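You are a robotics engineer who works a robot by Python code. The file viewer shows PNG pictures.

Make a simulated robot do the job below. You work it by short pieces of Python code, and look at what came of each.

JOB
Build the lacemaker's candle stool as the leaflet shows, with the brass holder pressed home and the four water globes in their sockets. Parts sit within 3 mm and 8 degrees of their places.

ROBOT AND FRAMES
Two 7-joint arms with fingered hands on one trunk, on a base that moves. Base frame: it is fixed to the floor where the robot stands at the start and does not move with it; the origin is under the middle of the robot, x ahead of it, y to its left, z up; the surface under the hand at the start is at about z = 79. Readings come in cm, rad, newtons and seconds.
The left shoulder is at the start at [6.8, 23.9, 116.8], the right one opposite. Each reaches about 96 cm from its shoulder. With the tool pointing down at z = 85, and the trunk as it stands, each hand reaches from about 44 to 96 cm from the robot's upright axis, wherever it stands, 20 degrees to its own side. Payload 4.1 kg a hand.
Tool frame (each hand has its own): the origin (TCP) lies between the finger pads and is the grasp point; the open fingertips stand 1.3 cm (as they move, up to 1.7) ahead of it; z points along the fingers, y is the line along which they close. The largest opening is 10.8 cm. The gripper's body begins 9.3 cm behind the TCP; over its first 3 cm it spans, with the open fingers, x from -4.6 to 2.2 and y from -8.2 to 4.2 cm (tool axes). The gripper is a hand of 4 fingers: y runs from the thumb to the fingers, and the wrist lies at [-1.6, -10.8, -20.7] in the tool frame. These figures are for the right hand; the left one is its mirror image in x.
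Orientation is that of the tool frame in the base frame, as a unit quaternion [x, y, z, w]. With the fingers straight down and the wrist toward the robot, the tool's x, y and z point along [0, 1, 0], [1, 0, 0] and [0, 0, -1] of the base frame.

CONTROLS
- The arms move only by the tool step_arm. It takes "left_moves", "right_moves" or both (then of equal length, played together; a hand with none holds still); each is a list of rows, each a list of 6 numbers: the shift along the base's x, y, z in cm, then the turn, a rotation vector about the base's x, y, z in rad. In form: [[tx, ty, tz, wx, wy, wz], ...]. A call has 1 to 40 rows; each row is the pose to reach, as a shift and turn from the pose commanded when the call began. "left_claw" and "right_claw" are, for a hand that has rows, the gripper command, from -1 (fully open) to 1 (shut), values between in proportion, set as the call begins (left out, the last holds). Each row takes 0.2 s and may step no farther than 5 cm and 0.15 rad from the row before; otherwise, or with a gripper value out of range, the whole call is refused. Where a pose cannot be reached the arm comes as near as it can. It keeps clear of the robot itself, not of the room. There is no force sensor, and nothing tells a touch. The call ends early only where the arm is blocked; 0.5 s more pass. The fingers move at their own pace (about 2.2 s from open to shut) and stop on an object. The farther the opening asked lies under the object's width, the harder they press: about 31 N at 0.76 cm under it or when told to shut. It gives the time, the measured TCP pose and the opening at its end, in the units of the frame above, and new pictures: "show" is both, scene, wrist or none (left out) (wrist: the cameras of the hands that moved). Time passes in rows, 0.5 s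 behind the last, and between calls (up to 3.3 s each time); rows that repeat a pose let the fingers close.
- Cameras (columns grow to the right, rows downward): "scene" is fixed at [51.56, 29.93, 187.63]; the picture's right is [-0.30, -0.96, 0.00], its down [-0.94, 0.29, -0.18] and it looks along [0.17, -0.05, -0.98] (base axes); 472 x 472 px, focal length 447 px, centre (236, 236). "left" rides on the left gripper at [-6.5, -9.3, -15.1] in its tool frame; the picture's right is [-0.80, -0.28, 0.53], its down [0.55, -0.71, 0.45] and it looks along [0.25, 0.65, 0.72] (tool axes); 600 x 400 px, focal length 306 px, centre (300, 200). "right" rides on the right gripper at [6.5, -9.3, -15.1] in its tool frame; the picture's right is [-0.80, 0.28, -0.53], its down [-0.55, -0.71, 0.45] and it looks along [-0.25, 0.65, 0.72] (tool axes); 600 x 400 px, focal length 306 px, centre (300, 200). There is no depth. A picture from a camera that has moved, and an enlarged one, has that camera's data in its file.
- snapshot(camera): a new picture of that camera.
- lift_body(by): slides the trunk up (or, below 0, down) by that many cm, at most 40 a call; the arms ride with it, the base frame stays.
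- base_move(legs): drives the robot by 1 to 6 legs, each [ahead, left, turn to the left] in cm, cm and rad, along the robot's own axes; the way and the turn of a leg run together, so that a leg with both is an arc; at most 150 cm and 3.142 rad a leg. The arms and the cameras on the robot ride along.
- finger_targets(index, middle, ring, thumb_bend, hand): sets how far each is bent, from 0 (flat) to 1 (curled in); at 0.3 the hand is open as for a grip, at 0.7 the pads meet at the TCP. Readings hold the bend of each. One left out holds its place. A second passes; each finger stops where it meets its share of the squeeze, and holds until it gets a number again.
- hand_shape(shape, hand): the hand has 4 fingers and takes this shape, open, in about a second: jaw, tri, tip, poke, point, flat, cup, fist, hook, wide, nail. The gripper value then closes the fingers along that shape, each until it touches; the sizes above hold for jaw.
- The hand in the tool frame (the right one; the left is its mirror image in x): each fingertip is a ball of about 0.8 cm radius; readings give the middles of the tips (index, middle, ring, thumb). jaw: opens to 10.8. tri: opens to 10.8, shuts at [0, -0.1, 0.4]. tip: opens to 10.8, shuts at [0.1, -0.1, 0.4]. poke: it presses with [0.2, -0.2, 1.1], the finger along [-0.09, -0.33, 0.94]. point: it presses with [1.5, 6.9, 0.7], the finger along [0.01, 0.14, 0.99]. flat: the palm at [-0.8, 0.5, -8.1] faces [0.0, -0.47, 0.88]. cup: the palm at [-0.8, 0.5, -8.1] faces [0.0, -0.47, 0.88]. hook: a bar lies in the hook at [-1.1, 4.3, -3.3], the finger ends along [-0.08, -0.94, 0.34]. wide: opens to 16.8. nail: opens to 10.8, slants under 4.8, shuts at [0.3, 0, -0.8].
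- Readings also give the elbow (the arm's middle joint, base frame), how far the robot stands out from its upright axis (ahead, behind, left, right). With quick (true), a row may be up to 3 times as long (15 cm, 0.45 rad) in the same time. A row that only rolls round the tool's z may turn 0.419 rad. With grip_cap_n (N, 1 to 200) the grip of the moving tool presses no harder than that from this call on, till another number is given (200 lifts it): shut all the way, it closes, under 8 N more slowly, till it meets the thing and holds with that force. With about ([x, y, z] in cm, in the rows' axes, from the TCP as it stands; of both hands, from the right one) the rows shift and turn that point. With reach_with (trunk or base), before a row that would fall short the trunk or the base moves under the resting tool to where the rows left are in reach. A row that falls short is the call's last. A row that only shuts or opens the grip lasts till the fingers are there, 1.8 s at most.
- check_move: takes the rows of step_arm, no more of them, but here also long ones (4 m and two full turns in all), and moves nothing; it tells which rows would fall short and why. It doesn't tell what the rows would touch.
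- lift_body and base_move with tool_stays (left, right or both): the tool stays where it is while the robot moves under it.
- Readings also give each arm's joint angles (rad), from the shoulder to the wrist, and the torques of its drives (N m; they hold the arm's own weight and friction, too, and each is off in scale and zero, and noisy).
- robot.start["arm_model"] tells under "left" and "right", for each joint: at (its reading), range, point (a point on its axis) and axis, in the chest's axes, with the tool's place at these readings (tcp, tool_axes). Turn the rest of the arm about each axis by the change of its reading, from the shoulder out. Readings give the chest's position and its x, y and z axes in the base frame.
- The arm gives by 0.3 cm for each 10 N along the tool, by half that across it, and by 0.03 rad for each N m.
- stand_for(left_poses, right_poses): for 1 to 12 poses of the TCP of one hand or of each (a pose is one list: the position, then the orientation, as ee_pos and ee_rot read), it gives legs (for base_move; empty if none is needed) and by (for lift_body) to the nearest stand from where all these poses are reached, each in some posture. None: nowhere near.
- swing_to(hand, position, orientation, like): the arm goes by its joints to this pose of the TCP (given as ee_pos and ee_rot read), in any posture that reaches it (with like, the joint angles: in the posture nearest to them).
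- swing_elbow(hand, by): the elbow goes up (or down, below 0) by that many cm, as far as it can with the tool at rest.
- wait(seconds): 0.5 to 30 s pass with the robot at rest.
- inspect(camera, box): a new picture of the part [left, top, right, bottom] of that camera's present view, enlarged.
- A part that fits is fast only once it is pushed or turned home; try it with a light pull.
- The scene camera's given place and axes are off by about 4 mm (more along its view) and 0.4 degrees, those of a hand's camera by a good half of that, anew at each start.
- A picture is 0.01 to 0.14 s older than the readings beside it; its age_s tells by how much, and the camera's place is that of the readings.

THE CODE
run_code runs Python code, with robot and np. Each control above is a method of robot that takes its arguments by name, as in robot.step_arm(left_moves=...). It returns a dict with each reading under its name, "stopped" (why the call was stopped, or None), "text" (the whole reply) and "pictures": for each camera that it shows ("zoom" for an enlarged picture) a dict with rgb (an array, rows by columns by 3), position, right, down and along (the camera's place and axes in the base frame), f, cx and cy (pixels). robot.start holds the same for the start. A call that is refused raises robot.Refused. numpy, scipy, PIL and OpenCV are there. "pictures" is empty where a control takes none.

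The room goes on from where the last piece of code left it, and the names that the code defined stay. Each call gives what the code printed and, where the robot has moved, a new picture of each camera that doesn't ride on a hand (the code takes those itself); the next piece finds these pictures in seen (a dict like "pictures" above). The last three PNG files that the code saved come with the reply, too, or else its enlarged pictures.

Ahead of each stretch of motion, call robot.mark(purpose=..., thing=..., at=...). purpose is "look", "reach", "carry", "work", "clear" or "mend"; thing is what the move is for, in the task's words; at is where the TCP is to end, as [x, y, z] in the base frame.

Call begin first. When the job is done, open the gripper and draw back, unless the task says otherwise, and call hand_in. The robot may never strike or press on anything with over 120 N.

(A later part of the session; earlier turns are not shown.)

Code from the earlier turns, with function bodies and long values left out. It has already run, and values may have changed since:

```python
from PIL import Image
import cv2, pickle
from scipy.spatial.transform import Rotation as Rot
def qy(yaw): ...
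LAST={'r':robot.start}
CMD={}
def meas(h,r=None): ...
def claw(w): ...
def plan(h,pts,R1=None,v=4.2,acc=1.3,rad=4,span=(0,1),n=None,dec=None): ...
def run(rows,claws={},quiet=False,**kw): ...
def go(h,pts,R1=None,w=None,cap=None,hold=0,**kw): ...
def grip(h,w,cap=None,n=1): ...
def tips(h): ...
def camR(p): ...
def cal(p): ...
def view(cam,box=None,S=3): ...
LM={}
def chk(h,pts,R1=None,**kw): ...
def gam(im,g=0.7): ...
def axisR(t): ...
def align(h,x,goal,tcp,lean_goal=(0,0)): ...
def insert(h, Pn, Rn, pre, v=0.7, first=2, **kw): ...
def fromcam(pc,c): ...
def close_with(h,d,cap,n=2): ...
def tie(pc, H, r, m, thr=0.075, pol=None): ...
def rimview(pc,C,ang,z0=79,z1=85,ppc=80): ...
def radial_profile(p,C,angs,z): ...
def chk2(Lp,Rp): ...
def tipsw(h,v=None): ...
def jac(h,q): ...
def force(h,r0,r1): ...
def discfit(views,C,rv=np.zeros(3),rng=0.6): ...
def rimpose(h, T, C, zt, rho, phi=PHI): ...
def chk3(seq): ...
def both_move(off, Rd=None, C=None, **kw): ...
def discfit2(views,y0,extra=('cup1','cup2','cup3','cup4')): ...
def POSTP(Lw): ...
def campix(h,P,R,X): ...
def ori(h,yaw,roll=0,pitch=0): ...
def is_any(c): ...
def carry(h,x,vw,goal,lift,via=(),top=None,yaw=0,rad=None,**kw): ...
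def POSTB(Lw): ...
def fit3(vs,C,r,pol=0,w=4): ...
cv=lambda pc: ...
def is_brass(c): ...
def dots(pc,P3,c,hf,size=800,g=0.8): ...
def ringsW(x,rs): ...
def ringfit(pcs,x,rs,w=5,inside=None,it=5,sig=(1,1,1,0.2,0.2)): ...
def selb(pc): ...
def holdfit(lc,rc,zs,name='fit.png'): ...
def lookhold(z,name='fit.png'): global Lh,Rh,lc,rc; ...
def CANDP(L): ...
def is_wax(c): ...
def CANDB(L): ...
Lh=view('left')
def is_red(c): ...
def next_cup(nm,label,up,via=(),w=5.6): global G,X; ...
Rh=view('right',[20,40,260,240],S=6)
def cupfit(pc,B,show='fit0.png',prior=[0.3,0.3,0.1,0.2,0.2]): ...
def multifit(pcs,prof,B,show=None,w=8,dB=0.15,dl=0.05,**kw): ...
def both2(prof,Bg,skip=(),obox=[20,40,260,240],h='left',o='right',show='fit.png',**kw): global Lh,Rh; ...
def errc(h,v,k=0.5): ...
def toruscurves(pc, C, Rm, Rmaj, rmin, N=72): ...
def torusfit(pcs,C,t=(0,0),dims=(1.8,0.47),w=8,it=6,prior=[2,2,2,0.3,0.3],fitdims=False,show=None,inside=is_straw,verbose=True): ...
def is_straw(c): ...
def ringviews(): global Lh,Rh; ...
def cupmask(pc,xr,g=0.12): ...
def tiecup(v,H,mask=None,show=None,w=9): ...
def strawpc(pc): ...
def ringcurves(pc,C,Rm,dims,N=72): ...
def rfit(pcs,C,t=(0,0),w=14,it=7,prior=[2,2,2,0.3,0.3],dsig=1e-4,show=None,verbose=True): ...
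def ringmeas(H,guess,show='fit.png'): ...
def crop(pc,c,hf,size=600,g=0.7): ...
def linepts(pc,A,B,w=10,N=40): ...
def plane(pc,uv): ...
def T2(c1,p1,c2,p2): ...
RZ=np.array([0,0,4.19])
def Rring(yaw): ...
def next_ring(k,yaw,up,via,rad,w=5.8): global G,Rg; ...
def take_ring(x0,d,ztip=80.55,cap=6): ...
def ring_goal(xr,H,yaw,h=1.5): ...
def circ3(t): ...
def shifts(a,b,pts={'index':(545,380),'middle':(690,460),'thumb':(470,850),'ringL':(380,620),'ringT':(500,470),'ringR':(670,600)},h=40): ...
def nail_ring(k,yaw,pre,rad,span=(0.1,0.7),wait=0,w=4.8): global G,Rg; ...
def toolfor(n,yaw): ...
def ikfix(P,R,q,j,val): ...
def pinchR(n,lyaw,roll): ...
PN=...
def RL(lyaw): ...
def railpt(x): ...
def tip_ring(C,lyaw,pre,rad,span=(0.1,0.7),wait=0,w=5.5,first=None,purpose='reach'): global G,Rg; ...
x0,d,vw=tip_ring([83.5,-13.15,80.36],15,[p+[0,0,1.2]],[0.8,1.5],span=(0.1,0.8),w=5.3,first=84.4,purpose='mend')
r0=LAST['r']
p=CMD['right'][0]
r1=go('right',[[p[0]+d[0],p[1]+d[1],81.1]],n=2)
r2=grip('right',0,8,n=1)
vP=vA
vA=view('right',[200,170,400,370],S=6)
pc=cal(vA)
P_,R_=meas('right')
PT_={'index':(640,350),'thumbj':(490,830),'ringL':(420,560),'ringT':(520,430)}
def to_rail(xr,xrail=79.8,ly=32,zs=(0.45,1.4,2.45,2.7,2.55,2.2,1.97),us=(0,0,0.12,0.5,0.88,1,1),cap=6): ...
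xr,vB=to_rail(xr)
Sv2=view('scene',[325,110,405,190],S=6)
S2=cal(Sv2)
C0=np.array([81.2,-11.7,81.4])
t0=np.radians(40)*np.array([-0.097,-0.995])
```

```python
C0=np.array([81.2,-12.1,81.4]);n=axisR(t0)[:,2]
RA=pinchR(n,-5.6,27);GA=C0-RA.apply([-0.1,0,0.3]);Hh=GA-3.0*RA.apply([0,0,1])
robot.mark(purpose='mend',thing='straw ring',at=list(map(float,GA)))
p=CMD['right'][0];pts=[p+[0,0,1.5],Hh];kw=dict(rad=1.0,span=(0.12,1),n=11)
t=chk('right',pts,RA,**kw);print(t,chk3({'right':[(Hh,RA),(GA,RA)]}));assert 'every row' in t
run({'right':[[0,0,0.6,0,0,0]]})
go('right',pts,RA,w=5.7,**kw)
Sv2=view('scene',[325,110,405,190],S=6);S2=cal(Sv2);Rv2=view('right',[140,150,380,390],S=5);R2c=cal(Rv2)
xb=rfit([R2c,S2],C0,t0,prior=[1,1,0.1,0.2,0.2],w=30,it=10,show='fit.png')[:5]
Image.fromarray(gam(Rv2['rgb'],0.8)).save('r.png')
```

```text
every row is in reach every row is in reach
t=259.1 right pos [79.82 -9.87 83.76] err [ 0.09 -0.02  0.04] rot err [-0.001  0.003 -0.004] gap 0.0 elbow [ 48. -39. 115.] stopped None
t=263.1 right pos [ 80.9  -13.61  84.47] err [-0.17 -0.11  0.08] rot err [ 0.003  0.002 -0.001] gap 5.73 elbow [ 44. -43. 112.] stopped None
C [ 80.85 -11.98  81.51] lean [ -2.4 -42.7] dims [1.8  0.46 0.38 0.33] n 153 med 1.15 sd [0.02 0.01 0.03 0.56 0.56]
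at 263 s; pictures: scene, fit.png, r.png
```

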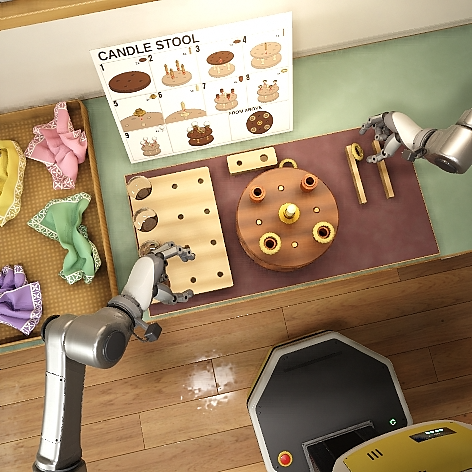

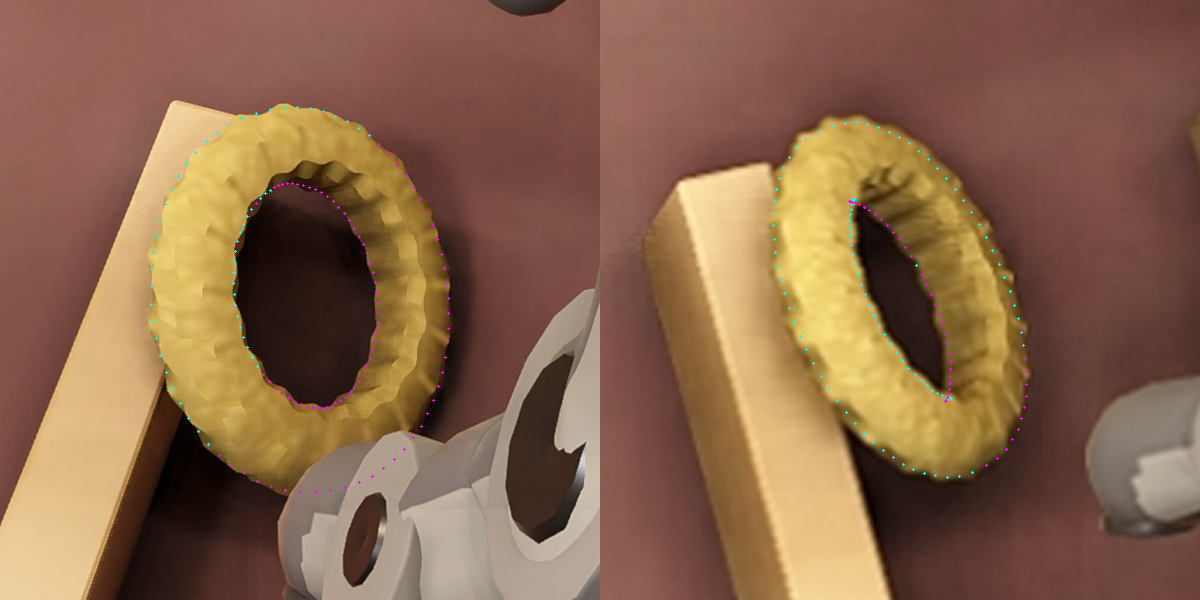

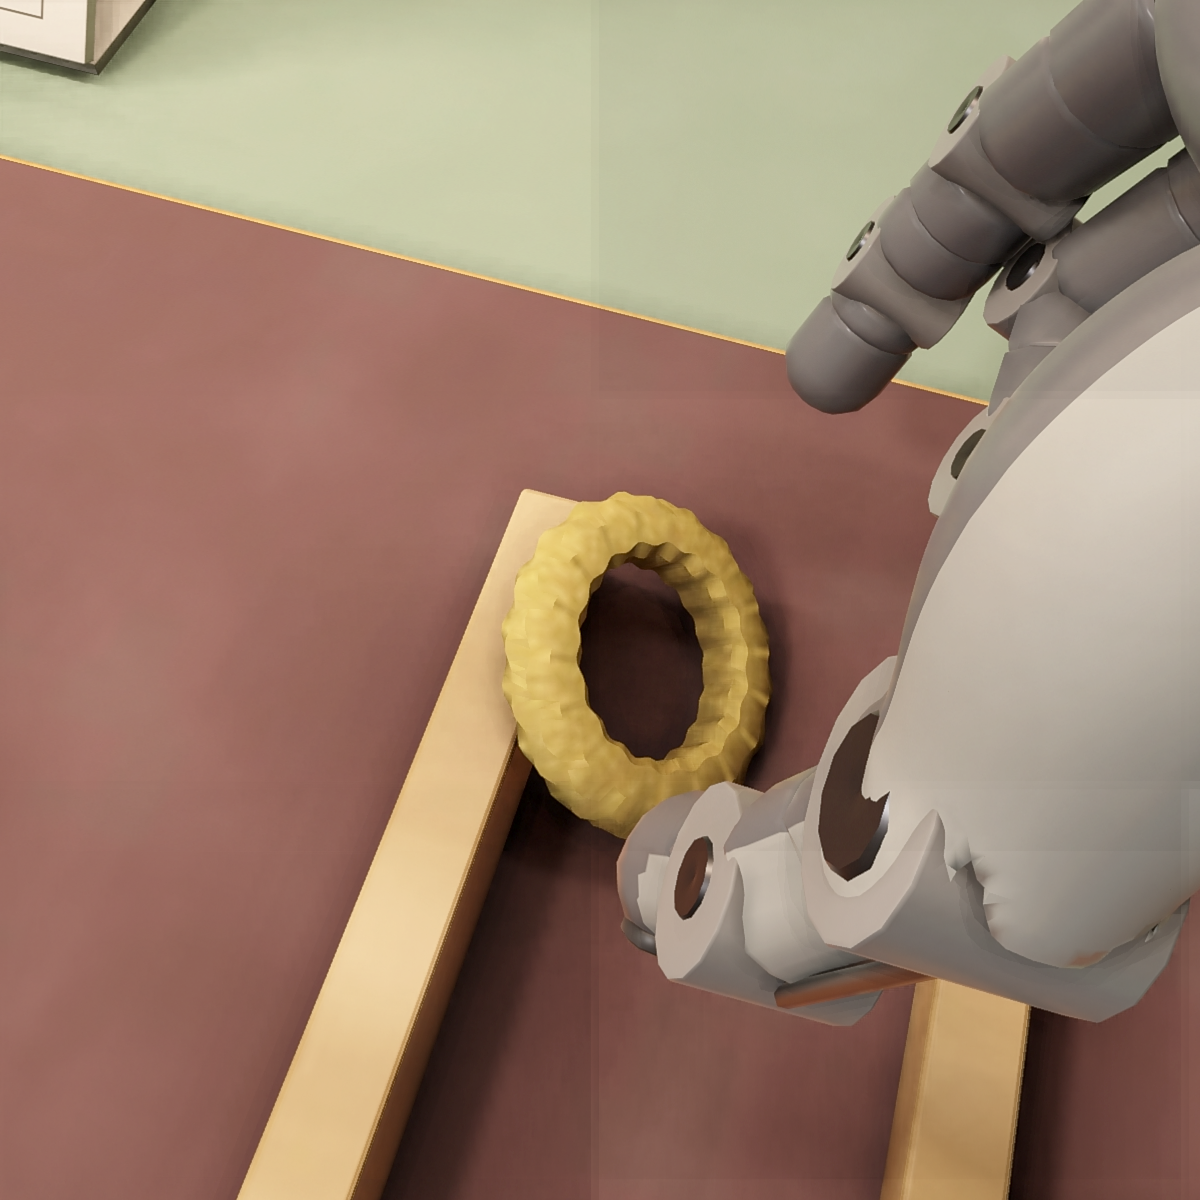

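```python
def deep_in(xb,ly,roll):
    global RA,GA
    n=axisR(xb[3:])[:,2];RA=pinchR(n,ly,roll)
    GA=xb[:3]-RA.apply([-0.125,0.0,0.375])-0.08*n
    go('right',[GA],RA,n=5)
    S2=cal(view('scene',[325,110,405,190],S=6));v=view('right',[200,170,400,370],S=6)
    x=rfit([cal(v),S2],xb[:3],xb[3:],prior=[1,1,0.1,0.05,0.05],w=16,it=7,show='fit.png')[:5]
    P_,R_=meas('right');nn=axisR(x[3:])[:,2]
    cl=P_+R_.apply([[0.05,2.95,0.45],[-0.3,-2.95,0.3]]);h=(cl-x[:3])@nn
    e=cl[0]-cl[1];e/=np.linalg.norm(e);lat=np.cross(nn,e);m=cl.mean(0)-x[:3]
    d=-(m@e)*e-(m@lat)*lat-(h.mean()+0.1)*nn
    print('heights',h,'along',m@e,'lateral',m@lat,'d',d);return x,d
xb,d=deep_in(xb,-4,27)
```

```text
t=264.5 right pos [ 80.88 -12.12  81.84] err [ 0.02 -0.13 -0.  ] rot err [ 0.003 -0.002 -0.002] gap 5.73 elbow [ 45. -42. 111.] stopped None
C [ 80.76 -11.93  81.55] lean [ -2.3 -43.6] dims [1.8  0.46 0.38 0.33] n 105 med 1.49 sd [0.02 0.01 0.03 0.77 0.7 ]
heights [-0.043  0.066] along 0.12075398630576711 lateral -0.15809408095471955 d [-0.106  0.198  0.032]
at 264 s; pictures: scene, fit.png
```

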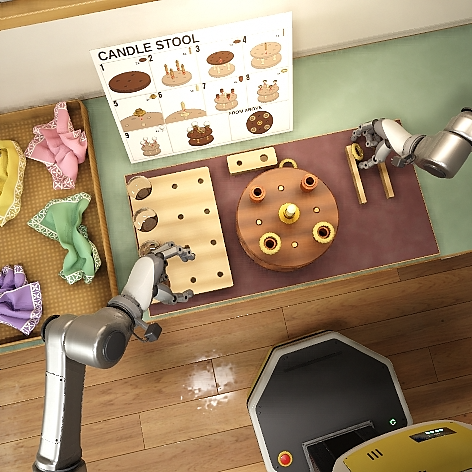

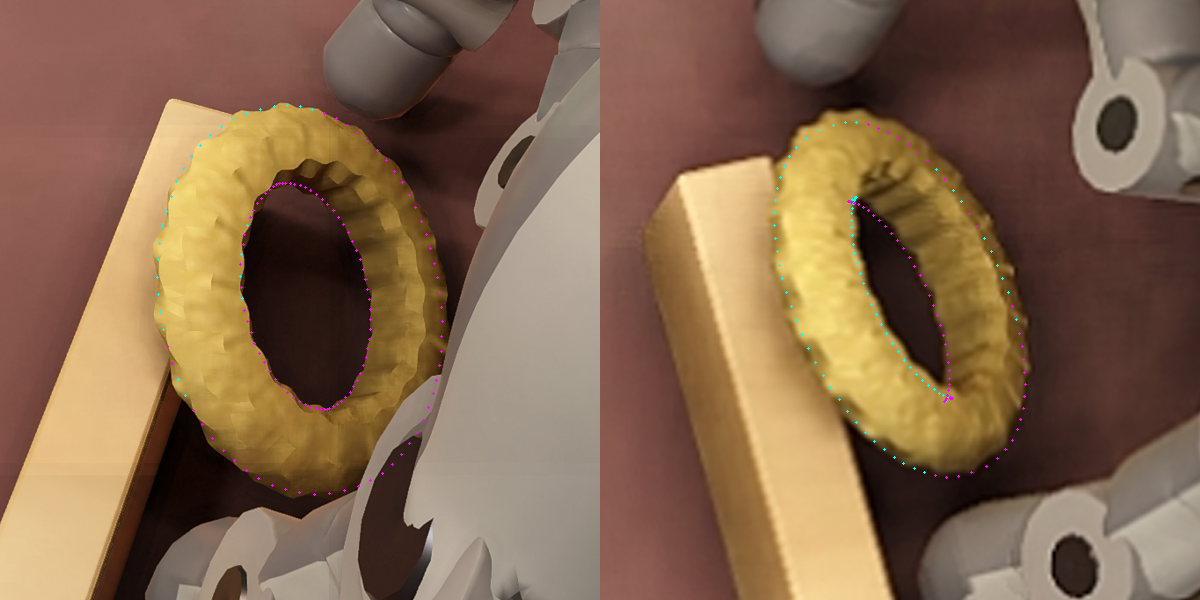

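```python
close_with('right',[-0.06,0.14,0.0],5,n=1)
vA=view('right',[200,170,400,370],S=6);S2=cal(view('scene',[325,110,405,190],S=6))
xb2=rfit([cal(vA),S2],xb[:3],xb[3:],prior=[1,1,0.2,0.1,0.1],w=24,it=9,show='fit.png')[:5]
nn=axisR(xb2[3:])[:,2];print((tipsw('right')[[0,3]]-xb2[:3])@nn)
P_,R_=meas('right');print(R_.inv().apply(xb2[:3]-P_),R_.inv().apply(nn))
```

```text
t=266.3 right pos [ 80.7  -11.9   81.88] err [-0.1  -0.05  0.04] rot err [ 0.003 -0.002 -0.002] gap 3.54 elbow [ 45. -42. 111.] stopped None
[[-0.04, 2.29, 0.46], [-0.83, -0.36, -5.85], [-2.67, -0.66, -6.69], [-0.3, -2.98, 0.25]]
C [ 80.5  -12.07  81.3 ] lean [ -4.2 -43.7] dims [1.8  0.46 0.38 0.33] n 87 med 1.25 sd [0.03 0.02 0.04 1.06 0.88]
[-0.159  0.157]
[-0.435 -0.153  0.432] [-0.289 -0.008 -0.957]
at 266 s; pictures: scene, fit.png
```

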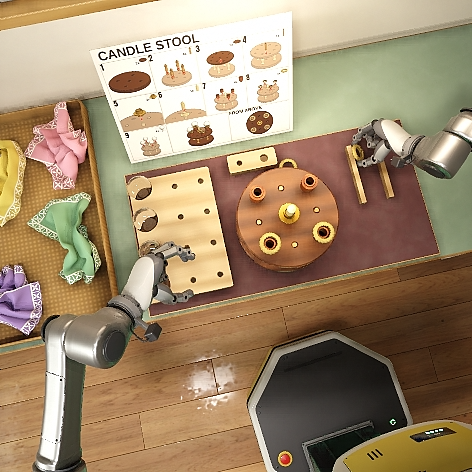

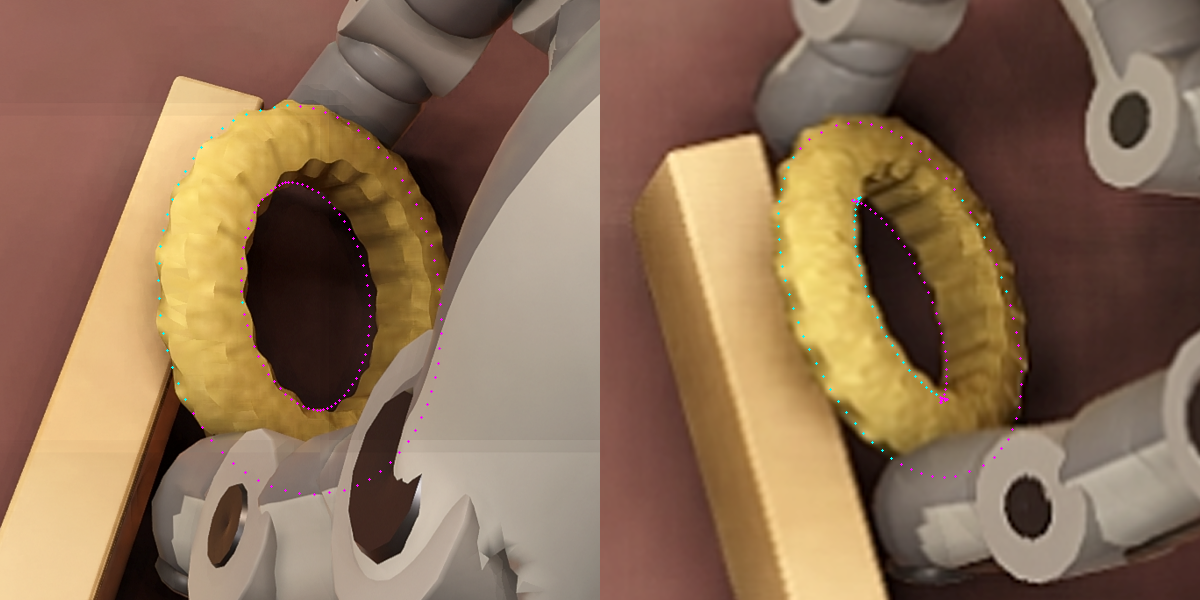

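```python
cR=camR(cal(vA)).T@(xb2[:3]-cal(vA)['position']);nR=meas('right')[1].inv().apply(nn)
H=LM['tFL']['X']
robot.mark(purpose='carry',thing='straw ring',at=list(map(float,H+[0,0,4.6])))
Pn,Rn=align('right',xb2,[80.8,-11.6,84.6],meas('right')[0]);print(Pn,np.degrees((Rn*qy(0).inv()).as_rotvec()))
p=CMD['right'][0];pts=[p+[0,-0.2,1.8],Pn];kw=dict(rad=1.0,span=(0.1,1),n=9)
t=chk('right',pts,Rn,**kw);print(t);assert 'every row' in t
go('right',pts,Rn,**kw);print(tips('right')[[0,3]].tolist())
vB=view('right',[200,170,400,370],S=6)
print(shifts(vA,vB,PN))
Image.fromarray(np.hstack([gam(vA['rgb'][250:950,300:900],0.8),gam(vB['rgb'][250:950,300:900],0.8)])).save('v.png')
```

```text
[ 81.133 -11.032  84.848] [-16.888   1.783  -8.135]
every row is in reach
t=268.6 right pos [ 81.08 -10.94  84.91] err [-0.05  0.09  0.06] rot err [ 0.002 -0.001 -0.006] gap 3.52 elbow [ 53. -31. 117.] stopped None
[[0.05, 2.41, 0.37], [-0.3, -2.98, 0.25]]
{'indexj': (1, 0, 0.21), 'index': (4, 3, 0.62), 'thumbj': (-1, 1, 0.89), 'ringL': (33, -8, 0.85), 'ringT': (-1, 2, 0.96), 'ringR': (29, -1, 0.86), 'ringB': (-23, -34, 0.84)}
at 269 s; pictures: scene, v.png
```

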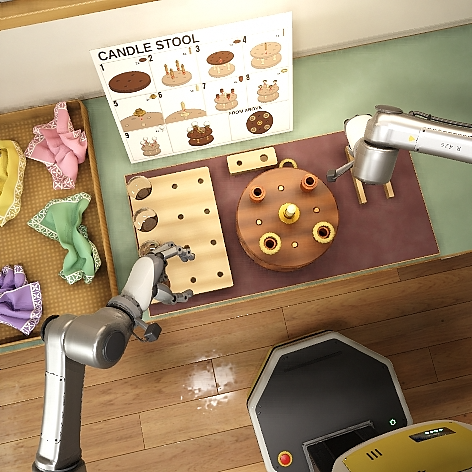

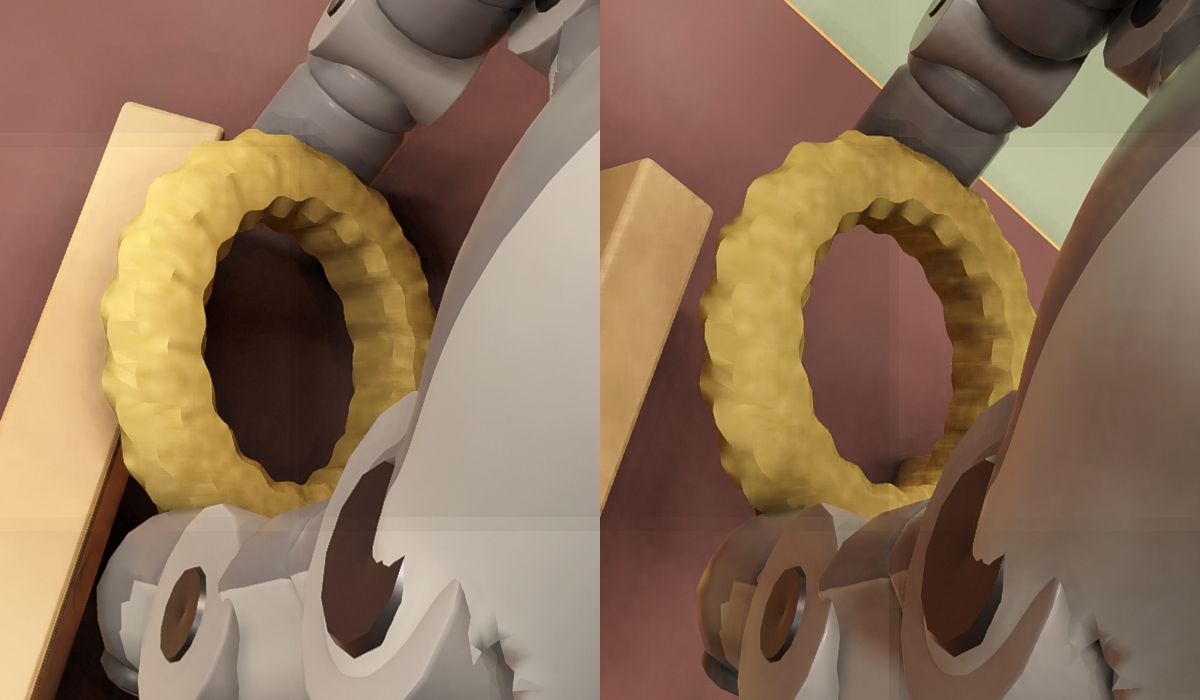

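```python
pc=cal(vB);g=fromcam(pc,cR);nn=meas('right')[1].apply(nR)
xr=rfit([pc],g,np.arcsin(nn[:2]),prior=[0.1,0.1,0.1,0.03,0.03],w=14,it=6)[:5];cR=camR(pc).T@(xr[:3]-pc['position'])
goal=H+RZ+[0,0,1.5]
Pn,Rn=align('right',xr,goal,meas('right')[0]);Ry_=Rot.from_rotvec([0,0,np.radians(10)]);Pn=goal+Ry_.apply(Pn-goal);Rn=Ry_*Rn;print(Pn)
pts=[[81.5,-9,98.2],[80.3,9,98.8],[Pn[0]+0.3,Pn[1]-0.3,98.5],Pn];kw=dict(rad=[8,5,1.5],span=(0.2,0.9),acc=0.8)
t=chk('right',pts,Rn,**kw);print(t);assert 'every row' in t
go('right',pts,Rn,**kw);print(tips('right')[[0,3]].tolist())
def ringviews():
    global Lh,Rh
    Lh=view('left',[350,40,600,260],S=6);Rh=view('right',[160,170,400,370],S=6)
ringviews()
xr=ringmeas(H,np.r_[fromcam(cal(Rh),cR),0,0])
```

```text
C [ 80.88 -11.44  84.59] lean [-0.2  0. ] dims [1.8  0.46 0.38 0.33] n 25 med 1.56 sd [0.05 0.05 0.06 1.09 0.72]
[75.385 17.184 96.425]
every row is in reach
t=272.1 right pos [75.44 17.21 96.36] err [ 0.05  0.03 -0.06] rot err [0.003 0.001 0.001] gap 3.55 elbow [ 56. -11. 123.] stopped None
[[-0.04, 2.37, 0.52], [-0.3, -2.98, 0.25]]
tie left [ 0.12 -0.13  0.  ]
tie right [ 0.01 -0.2  -0.  ]
C [75.06 16.85 96.52] lean [-0.3  1. ] dims [1.8  0.46 0.38 0.33] n 54 med 1.43 sd [0.03 0.03 0.04 0.62 0.56]
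offset [-0.14  0.1   1.85]
at 272 s; pictures: scene, fit.png
```

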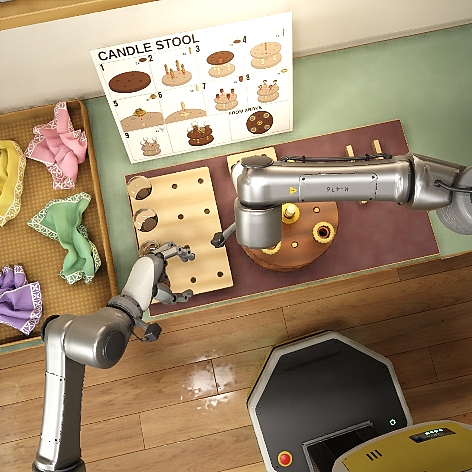

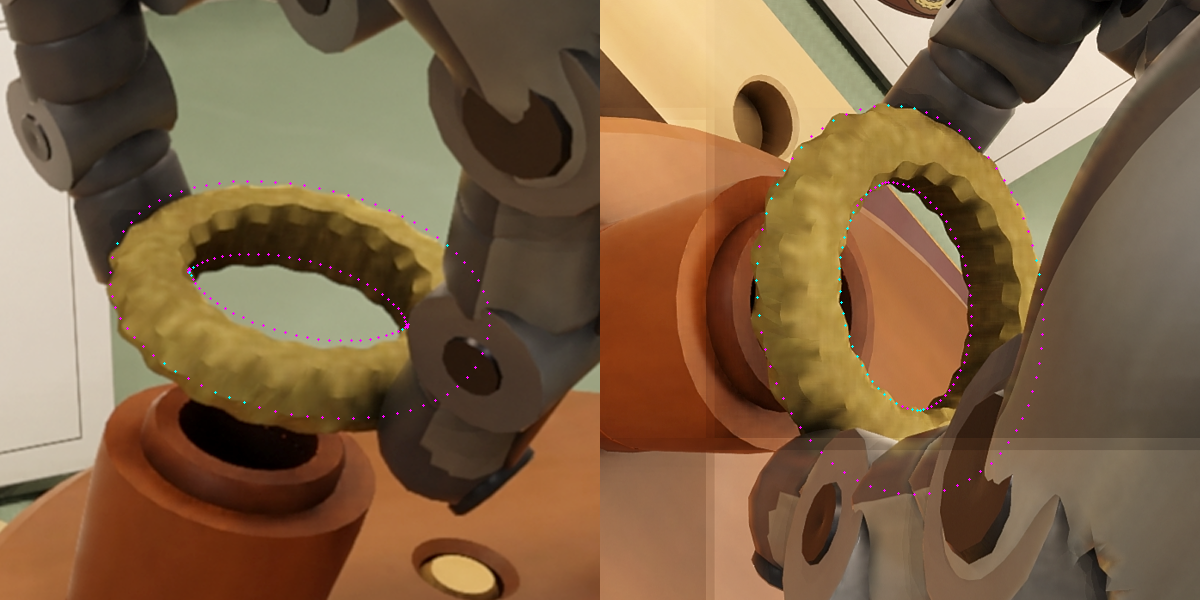

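```python
def strawpc(pc):
    c=cv2.GaussianBlur(pc['rgb'].astype(np.float32),(0,0),1.0);R_,G_,B_=c[...,0],c[...,1],c[...,2]
    hue=(G_-B_)/np.maximum(R_-B_,4);sat=(R_-B_)/(R_+6)
    m=np.clip((hue-0.52)/0.16,0,1)*np.clip((sat-0.2)/0.16,0,1)
    q={k:pc[k] for k in('position','right','down','along','f','cx','cy')};q['rgb']=np.repeat((m*255).astype(np.uint8)[...,None],3,2);q['orig']=pc['rgb']
    q['grey']=(sat<0.3)&(G_<R_+3)&(R_<130)&(hue>0.2)|((np.abs(R_-B_)<8)&(R_<130))
    return q
xr=ringmeas(H,xr-[0,0,0.1,0,0])
```

```text
tie left [ 0.12 -0.14  0.  ]
tie right [ 0.01 -0.21 -0.  ]
C [75.14 16.73 96.41] lean [-0.5  1.9] dims [1.8  0.46 0.38 0.33] n 145 med 1.50 sd [0.02 0.02 0.02 0.28 0.33]
offset [-0.06 -0.01  1.75]
at 272 s; pictures: fit.png
```

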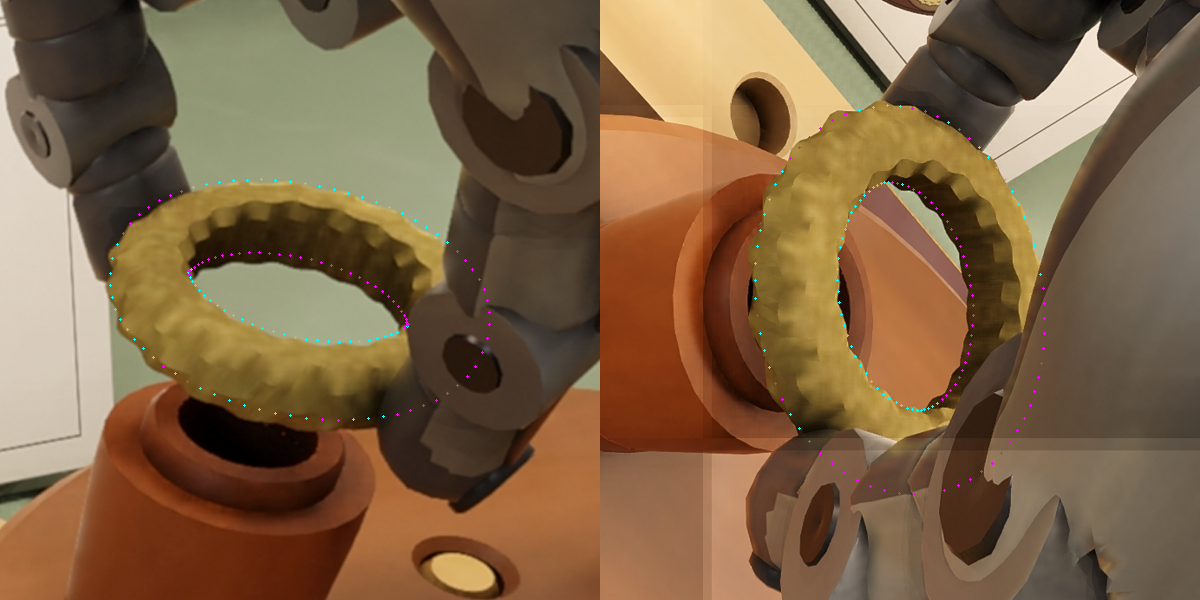

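```python
Pn,Rn=align('right',xr-[0,0,0.05,0,0],H+RZ+[0,0,-0.03],meas('right')[0])
r0=LAST['r']
r1=insert('right',Pn,Rn,1.05,v=0.35,first=1);print(force('right',r0,r1),tips('right')[[0,3]].tolist())
ringviews();xr=ringmeas(H,np.r_[H+RZ,0,0])
```

```text
t=273.6 right pos [75.33 17.12 94.62] err [-0.12 -0.07 -0.09] rot err [0.    0.003 0.   ] gap 3.51 elbow [ 56. -11. 122.] stopped None
[-0.48  -1.767 -0.325] [[-0.04, 2.37, 0.52], [-0.3, -2.98, 0.25]]
tie left [-0.01  0.06  0.  ]
tie right [-0.06  0.14 -0.  ]
C [75.41 16.64 94.41] lean [-1.9 -0.6] dims [1.8  0.46 0.38 0.33] n 146 med 1.99 sd [0.02 0.02 0.02 0.35 0.37]
offset [ 0.21 -0.1  -0.25]
at 274 s; pictures: scene, fit.png
```

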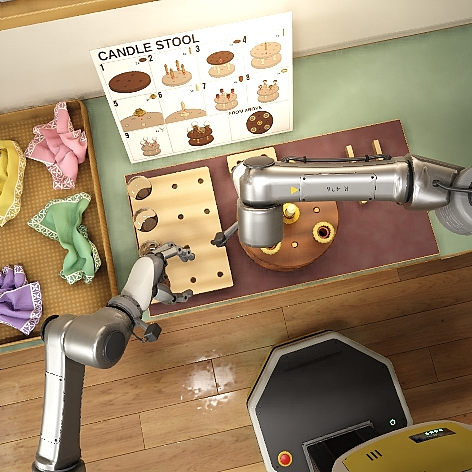

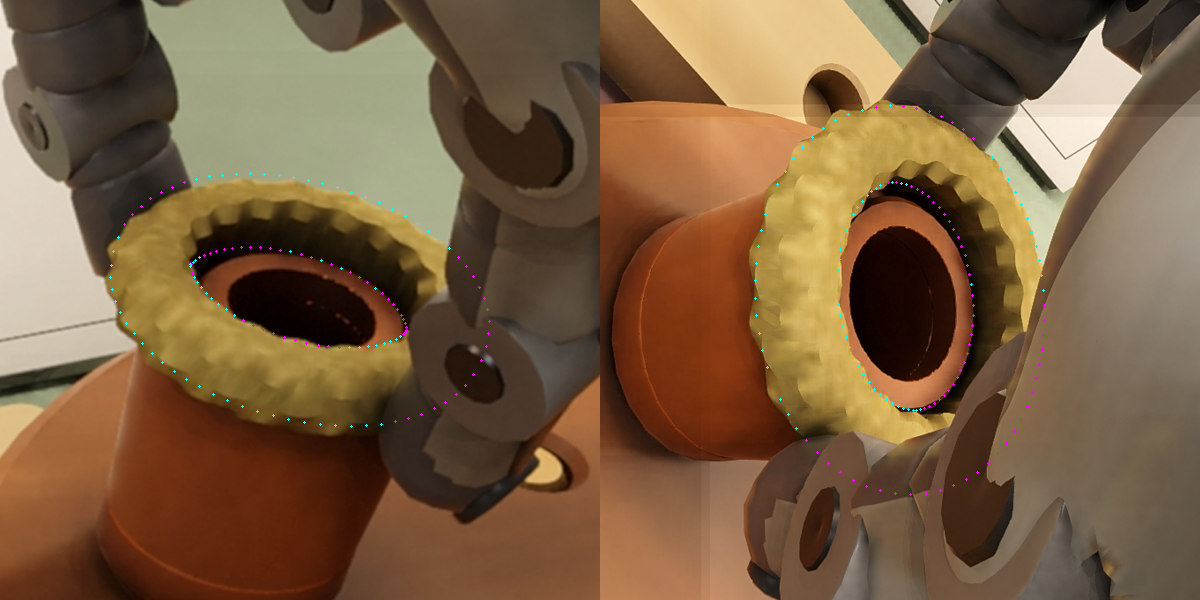

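```python
Cc=np.array([82.35,5.46,80.36])
BALL=np.array([0.27,0.05,0.35])
R1_=ori('right',10,38);R2_=ori('right',20,15)
T1=np.r_[Cc[:2],80.92]-R1_.apply(BALL);T2_=np.array([83.6,-5.9,80.92])-R2_.apply(BALL);print(T1,T2_)
print(chk3({'right':[([76,17,99],CMD['right'][1]),([83,4,98],R1_),(T1+[0,0,3],R1_),(T1,R1_),(T2_,R2_)]}))
for yw in (36,42,48,54):
    print(yw,chk3({'right':[([83,0,99],qy(0)),([83.5,-5.2,81.2],qy(np.radians(yw))),([79.8,-10,82.6],qy(np.radians(yw)))]})[:130])
def handpts():
    P=[[x_,y_,z_] for x_ in(-5.1,2.5) for y_ in(-5.9,0,4.4) for z_ in(-4,-6,-9,-12)]+[[x_,-8.2,z_] for x_ in(-4.6,2.2) for z_ in(-9.3,-12.3)]
    P+=[[6.5+a,-9.3+b,-15.1+c] for a in(-1.8,1.8) for b in(-1.8,1.8) for c in(-1.8,1.8)]
    return np.array(P)
def clear(P,R):
    W=P+R.apply(handpts());r_=np.linalg.norm(W[:,:2]-[68.89,11.51],axis=1)
    dd=np.hypot(np.maximum(r_-11.5,0),np.maximum(np.abs(W[:,2]-89.7)-0.8,0)).min()
    rc=np.linalg.norm(W[:,:2]-LM['tFR']['X'][:2],axis=1);dc=np.hypot(np.maximum(rc-1.8,0),np.maximum(W[:,2]-94.6,0)).min()
    return round(dd,1),round(dc,1),round(W[:,0].max(),1)
print([clear(T1+[0,0,z_],R1_) for z_ in (0,2,4,6,8,12)],clear(T2_,R2_))
```

```text
[82.375  5.03  81.03 ] [83.673 -6.247 81.188]
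every row is in reach
36 right hand would fall short: row 2, 3 (row 2: joint 7 at its end (1 is at the shoulder); short by 2.0 cm and 0.07 rad; another pos
42 right hand would fall short: row 2, 3 (row 2: joint 7 at its end (1 is at the shoulder); short by 4.0 cm and 0.157 rad; another po
48 right hand would fall short: row 2, 3 (row 2: joint 7 at its end (1 is at the shoulder); short by 5.6 cm and 0.244 rad; another po
54 right hand would fall short: row 2, 3 (row 2: joint 7 at its end (1 is at the shoulder); short by 6.9 cm and 0.349 rad; another po
[(np.float64(1.7), np.float64(1.2), np.float64(88.7)), (np.float64(0.7), np.float64(1.2), np.float64(88.7)), (np.float64(0.0), np.float64(1.2), np.float64(88.7)), (np.float64(1.2), np.float64(1.2), np.float64(88.7)), (np.float64(3.2), np.float64(1.2), np.float64(88.7)), (np.float64(5.6), np.float64(3.4), np.float64(88.7))] (np.float64(8.0), np.float64(8.1), np.float64(90.6))
at 274 s; pictures: scene
```

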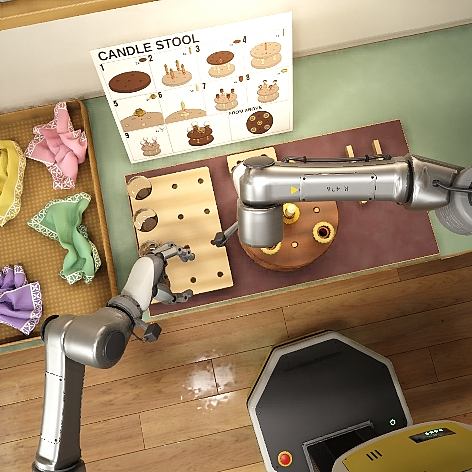

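```python
R1_=ori('right',14,38);T1=np.r_[Cc[:2],80.92]-R1_.apply(BALL);A1=T1+[1.2,-3.6,5.0]
p=CMD['right'][0];pts=[p+[0,0,4.6],[83.5,8,99.8],[84.3,0.5,96],A1]
rows=[[0.]*6]*3+plan('right',pts,R1_,rad=[2,5,4],span=(0.12,0.72),dec=0.7)
R0_=CMD['right'][1]
print([tuple(map(float,clear(p+r_[:3],Rot.from_rotvec(r_[3:])*R0_))) for r_ in rows[5:]])
print([tuple(map(float,clear(T1+np.array(o),R1_))) for o in ([0.8,-2.3,3.6],[0.3,-0.7,2.0],[0.1,-0.2,1.0],[0,0,0])])
t=robot.check_move(right_moves=rows)['text'].split('\n')[0];print(t,len(rows),chk3({'right':[([83,4,98],R1_),(A1,R1_),(T1,R1_),(T2_,R2_)]}))
```

```text
[(10.3, 10.3, 80.2), (12.2, 11.0, 81.1), (12.7, 9.9, 83.1), (13.1, 9.2, 85.3), (12.6, 8.6, 87.4), (11.7, 8.5, 89.0), (11.3, 8.6, 90.1), (11.1, 7.8, 90.6), (9.4, 6.9, 90.9), (7.6, 6.1, 91.0), (6.0, 5.6, 90.9), (4.9, 5.4, 90.8), (4.1, 5.2, 90.7), (3.8, 5.1, 90.7), (3.6, 5.1, 90.6), (3.6, 5.1, 90.6)]
[(2.3, 3.8, 90.2), (1.4, 2.3, 89.7), (1.5, 1.8, 89.5), (2.0, 1.6, 89.4)]
every row is in reach 21 every row is in reach
at 274 s; pictures: scene
```

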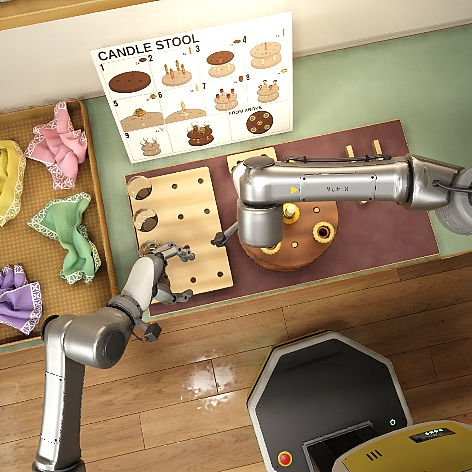

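```python
robot.mark(purpose='mend',thing='straw ring',at=list(map(float,T1)))
run({'right':rows},{'right':claw(5.5)})
r=robot.hand_shape(shape='poke',hand='right');LAST['r']=r;print(r['stopped'],tips('right').tolist())
Rv2=view('right',S=3);R2c=cal(Rv2);Image.fromarray(cv2.resize(gam(Rv2['rgb'],0.8),(1350,900),interpolation=cv2.INTER_AREA)).save('r.png')
xc=rfit([R2c],Cc,prior=[1,1,0.02,1e-3,1e-3],w=12,show='fit0.png')
Ls=view('left',[370,40,600,260],S=6);pl=tiecup(Ls,H,lambda pc:cupmask(pc,np.r_[H+RZ,0,0]))
xx=rfit([pl],H+RZ,prior=[0.2,0.2,0.2,0.2,0.2]);print(xx[:3]-H-RZ);Image.fromarray(gam(Ls['rgb'][300:1250],0.8)).save('l.png')
```

```text
t=279.1 right pos [83.41  1.46 86.  ] err [-0.2   0.03 -0.03] rot err [0.001 0.005 0.002] gap 5.59 elbow [ 48. -33. 103.] stopped None
None [[0.2, 0.58, 0.48], [-0.91, -0.34, -4.88], [-2.7, -0.78, -5.28], [0.7, -0.01, -4.19]]
C [82.51  5.61 80.37] lean [-0. -0.] dims [1.8  0.46 0.38 0.33] n 134 med 1.25 sd [0.01 0.01 0.02 0.06 0.06]
tie left [ 0.17 -0.19  0.  ]
C [75.34 16.61 94.59] lean [ 0.3 -1. ] dims [1.8  0.46 0.38 0.33] n 128 med 1.51 sd [0.08 0.09 0.07 0.36 0.36]
[ 0.131 -0.132 -0.072]
at 281 s; pictures: scene, r.png, fit0.png, l.png
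```

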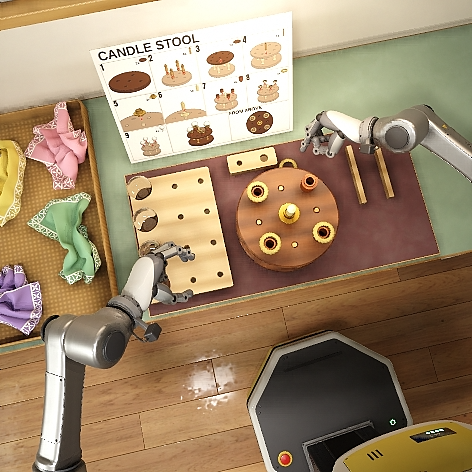

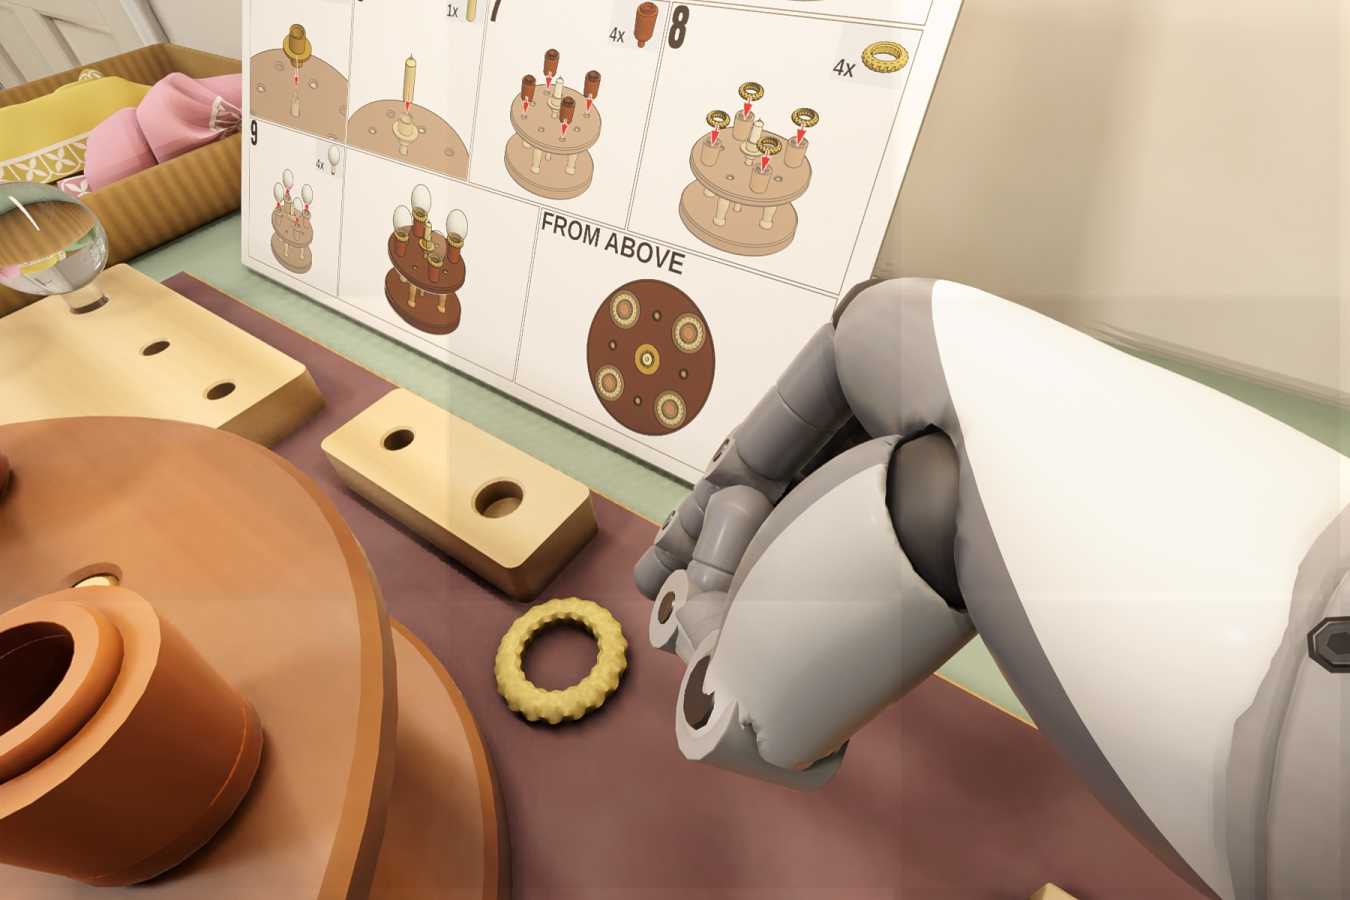

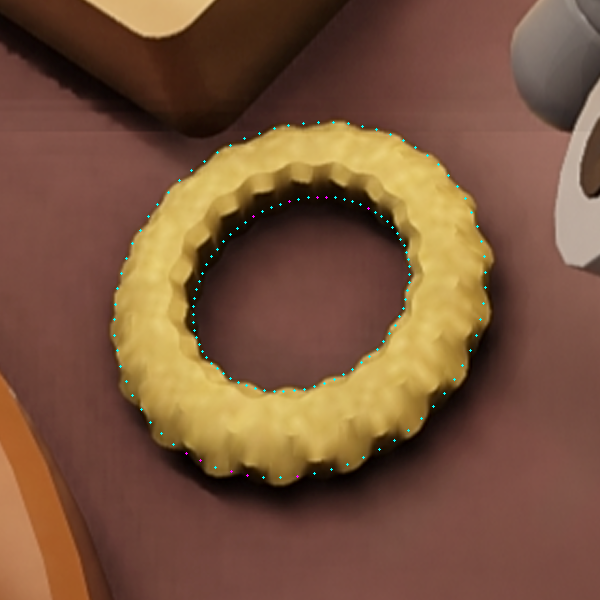

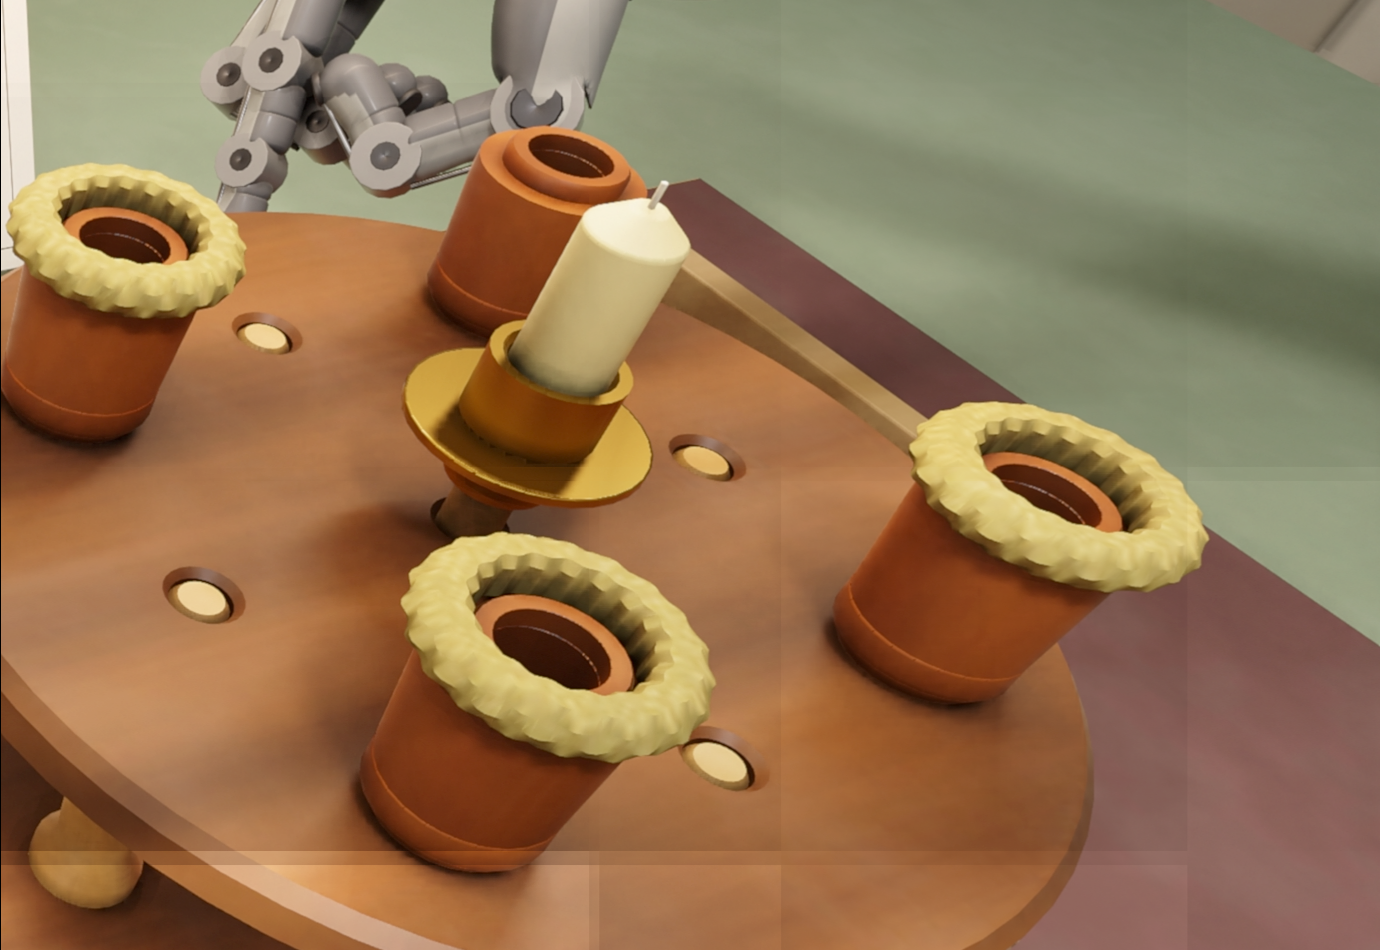

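```python
BALL=np.array([0.2,0.52,0.42]);Cc=np.array([82.5,5.55,80.36])
T1=np.r_[Cc[:2],80.92]-R1_.apply(BALL);print(T1,clear(T1,R1_))
go('right',[T1+[0.15,-0.4,2.0],T1],rad=1.3,acc=0.7,dec=0.4)
print(tipsw('right')[0])
v=view('right',[200,170,400,370],S=6);xc=rfit([cal(v)],Cc,prior=[1,1,0.02,1e-3,1e-3],w=16,show='fit0.png')
assert np.linalg.norm(xc[:2]-tipsw('right')[0][:2])<0.65
R2_=ori('right',24,12);T2_=np.array([83.3,-6.3,80.98])-R2_.apply(BALL)
rows=plan('right',[T2_],R2_,v=1.6,acc=0.5,span=(0.2,1))
R0_=CMD['right'][1];p=CMD['right'][0]
print(np.round([(p+r_[:3]+(Rot.from_rotvec(r_[3:])*R0_).apply(BALL))[2] for r_ in rows],2),[tuple(map(float,clear(p+r_[:3],Rot.from_rotvec(r_[3:])*R0_)))[:2] for r_ in rows])
t=robot.check_move(right_moves=rows)['text'].split('\n')[0];print(t);assert 'every row' in t
robot.mark(purpose='mend',thing='straw ring',at=list(map(float,T2_)))
run({'right':rows})
v=view('right',S=3);pc=cal(v);xc=rfit([pc],[83.25,-5.6,80.36],prior=[1,1,0.02,1e-3,1e-3],w=16,show='fit.png')
Image.fromarray(cv2.resize(gam(v['rgb'],0.8),(1200,800),interpolation=cv2.INTER_AREA)).save('r.png')
```

```text
[82.096  5.02  81.128] (np.float64(1.8), np.float64(1.3), np.float64(89.1))
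t=282.8 right pos [82.    5.12 81.1 ] err [-0.1   0.1  -0.03] rot err [0.001 0.005 0.002] gap 0.0 elbow [ 48. -31. 101.] stopped None
[81.854  5.539 81.104]
C [82.55  5.63 80.36] lean [0. 0.] dims [1.8  0.46 0.38 0.33] n 36 med 1.50 sd [0.01 0.01 0.02 0.06 0.06]
Traceback (most recent call last):
  File "code175", line 6, in <module>
    assert np.linalg.norm(xc[:2]-tipsw('right')[0][:2])<0.65
           ^^^^^^^^^^^^^^^^^^^^^^^^^^^^^^^^^^^^^^^^^^^^^^^^^
AssertionError
at 283 s; pictures: scene, fit0.png
```

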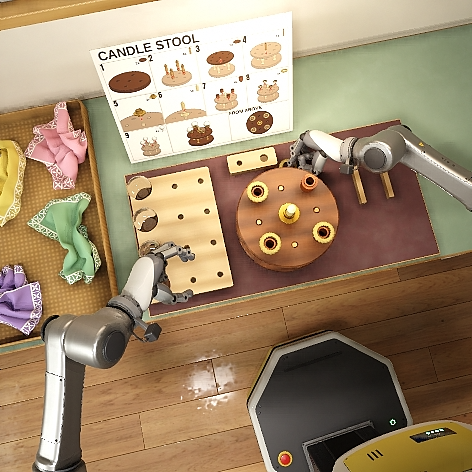

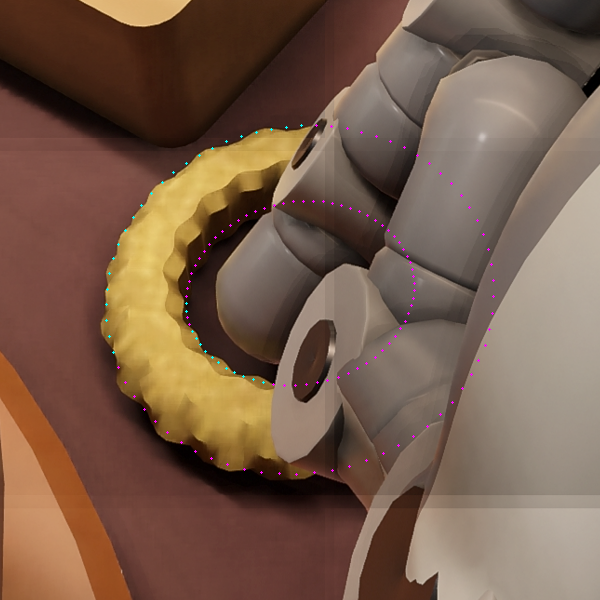

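```python
BALL=tips('right')[0];print(BALL)
R2_=ori('right',24,12);T2_=np.array([83.3,-6.3,80.95])-R2_.apply(BALL)
p,R0_=CMD['right']
rows=plan('right',[p+[0.45,-0.35,-0.17],T2_],R2_,v=1.6,acc=0.5,span=(0.25,1),rad=0.3)
for r_ in rows[1:]: r_[2]+=float(80.95-(p+r_[:3]+(Rot.from_rotvec(r_[3:])*R0_).apply(BALL))[2])
print(np.round([(p+r_[:3]+(Rot.from_rotvec(r_[3:])*R0_).apply(BALL)) for r_ in rows],2).tolist(),[tuple(map(float,clear(p+r_[:3],Rot.from_rotvec(r_[3:])*R0_)))[:2] for r_ in rows])
t=robot.check_move(right_moves=rows)['text'].split('\n')[0];print(t);assert 'every row' in t
robot.mark(purpose='mend',thing='straw ring',at=list(map(float,T2_)))
run({'right':rows})
v=view('right',S=3);pc=cal(v);xc=rfit([pc],[83.25,-5.6,80.36],prior=[1,1,0.02,1e-3,1e-3],w=16,show='fit.png')
Image.fromarray(cv2.resize(gam(v['rgb'],0.8),(1200,800),interpolation=cv2.INTER_AREA)).save('r.png')
```

```text
[ 0.35 -0.04  0.27]
[[82.15, 5.29, 81.06], [82.44, 4.67, 80.95], [82.53, 3.5, 80.95], [82.66, 1.99, 80.95], [82.78, 0.47, 80.95], [82.89, -1.07, 80.95], [83.01, -2.6, 80.95], [83.13, -4.13, 80.95], [83.22, -5.31, 80.95], [83.28, -6.04, 80.95], [83.3, -6.3, 80.95]] [(2.0, 1.6), (2.5, 2.2), (3.3, 3.2), (4.3, 4.5), (5.2, 5.7), (6.2, 6.8), (7.3, 7.3), (7.9, 7.8), (7.9, 8.1), (7.9, 8.3), (7.9, 8.3)]
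right hand would fall short: row 5, 6, 7, 8, 9, 10, 11 (row 5: joint 7 at its end (1 is at the shoulder); short by 1.4 cm and 0.052 rad; another posture of the arm reaches the last pose; with reach_with the robot looks for a place from which the rows are in reach)
Traceback (most recent call last):
  File "code176", line 7, in <module>
    t=robot.check_move(right_moves=rows)['text'].split('\n')[0];print(t);assert 'every row' in t
                                                                                ^^^^^^^^^^^^^^^^
AssertionError
at 283 s; pictures: scene
```

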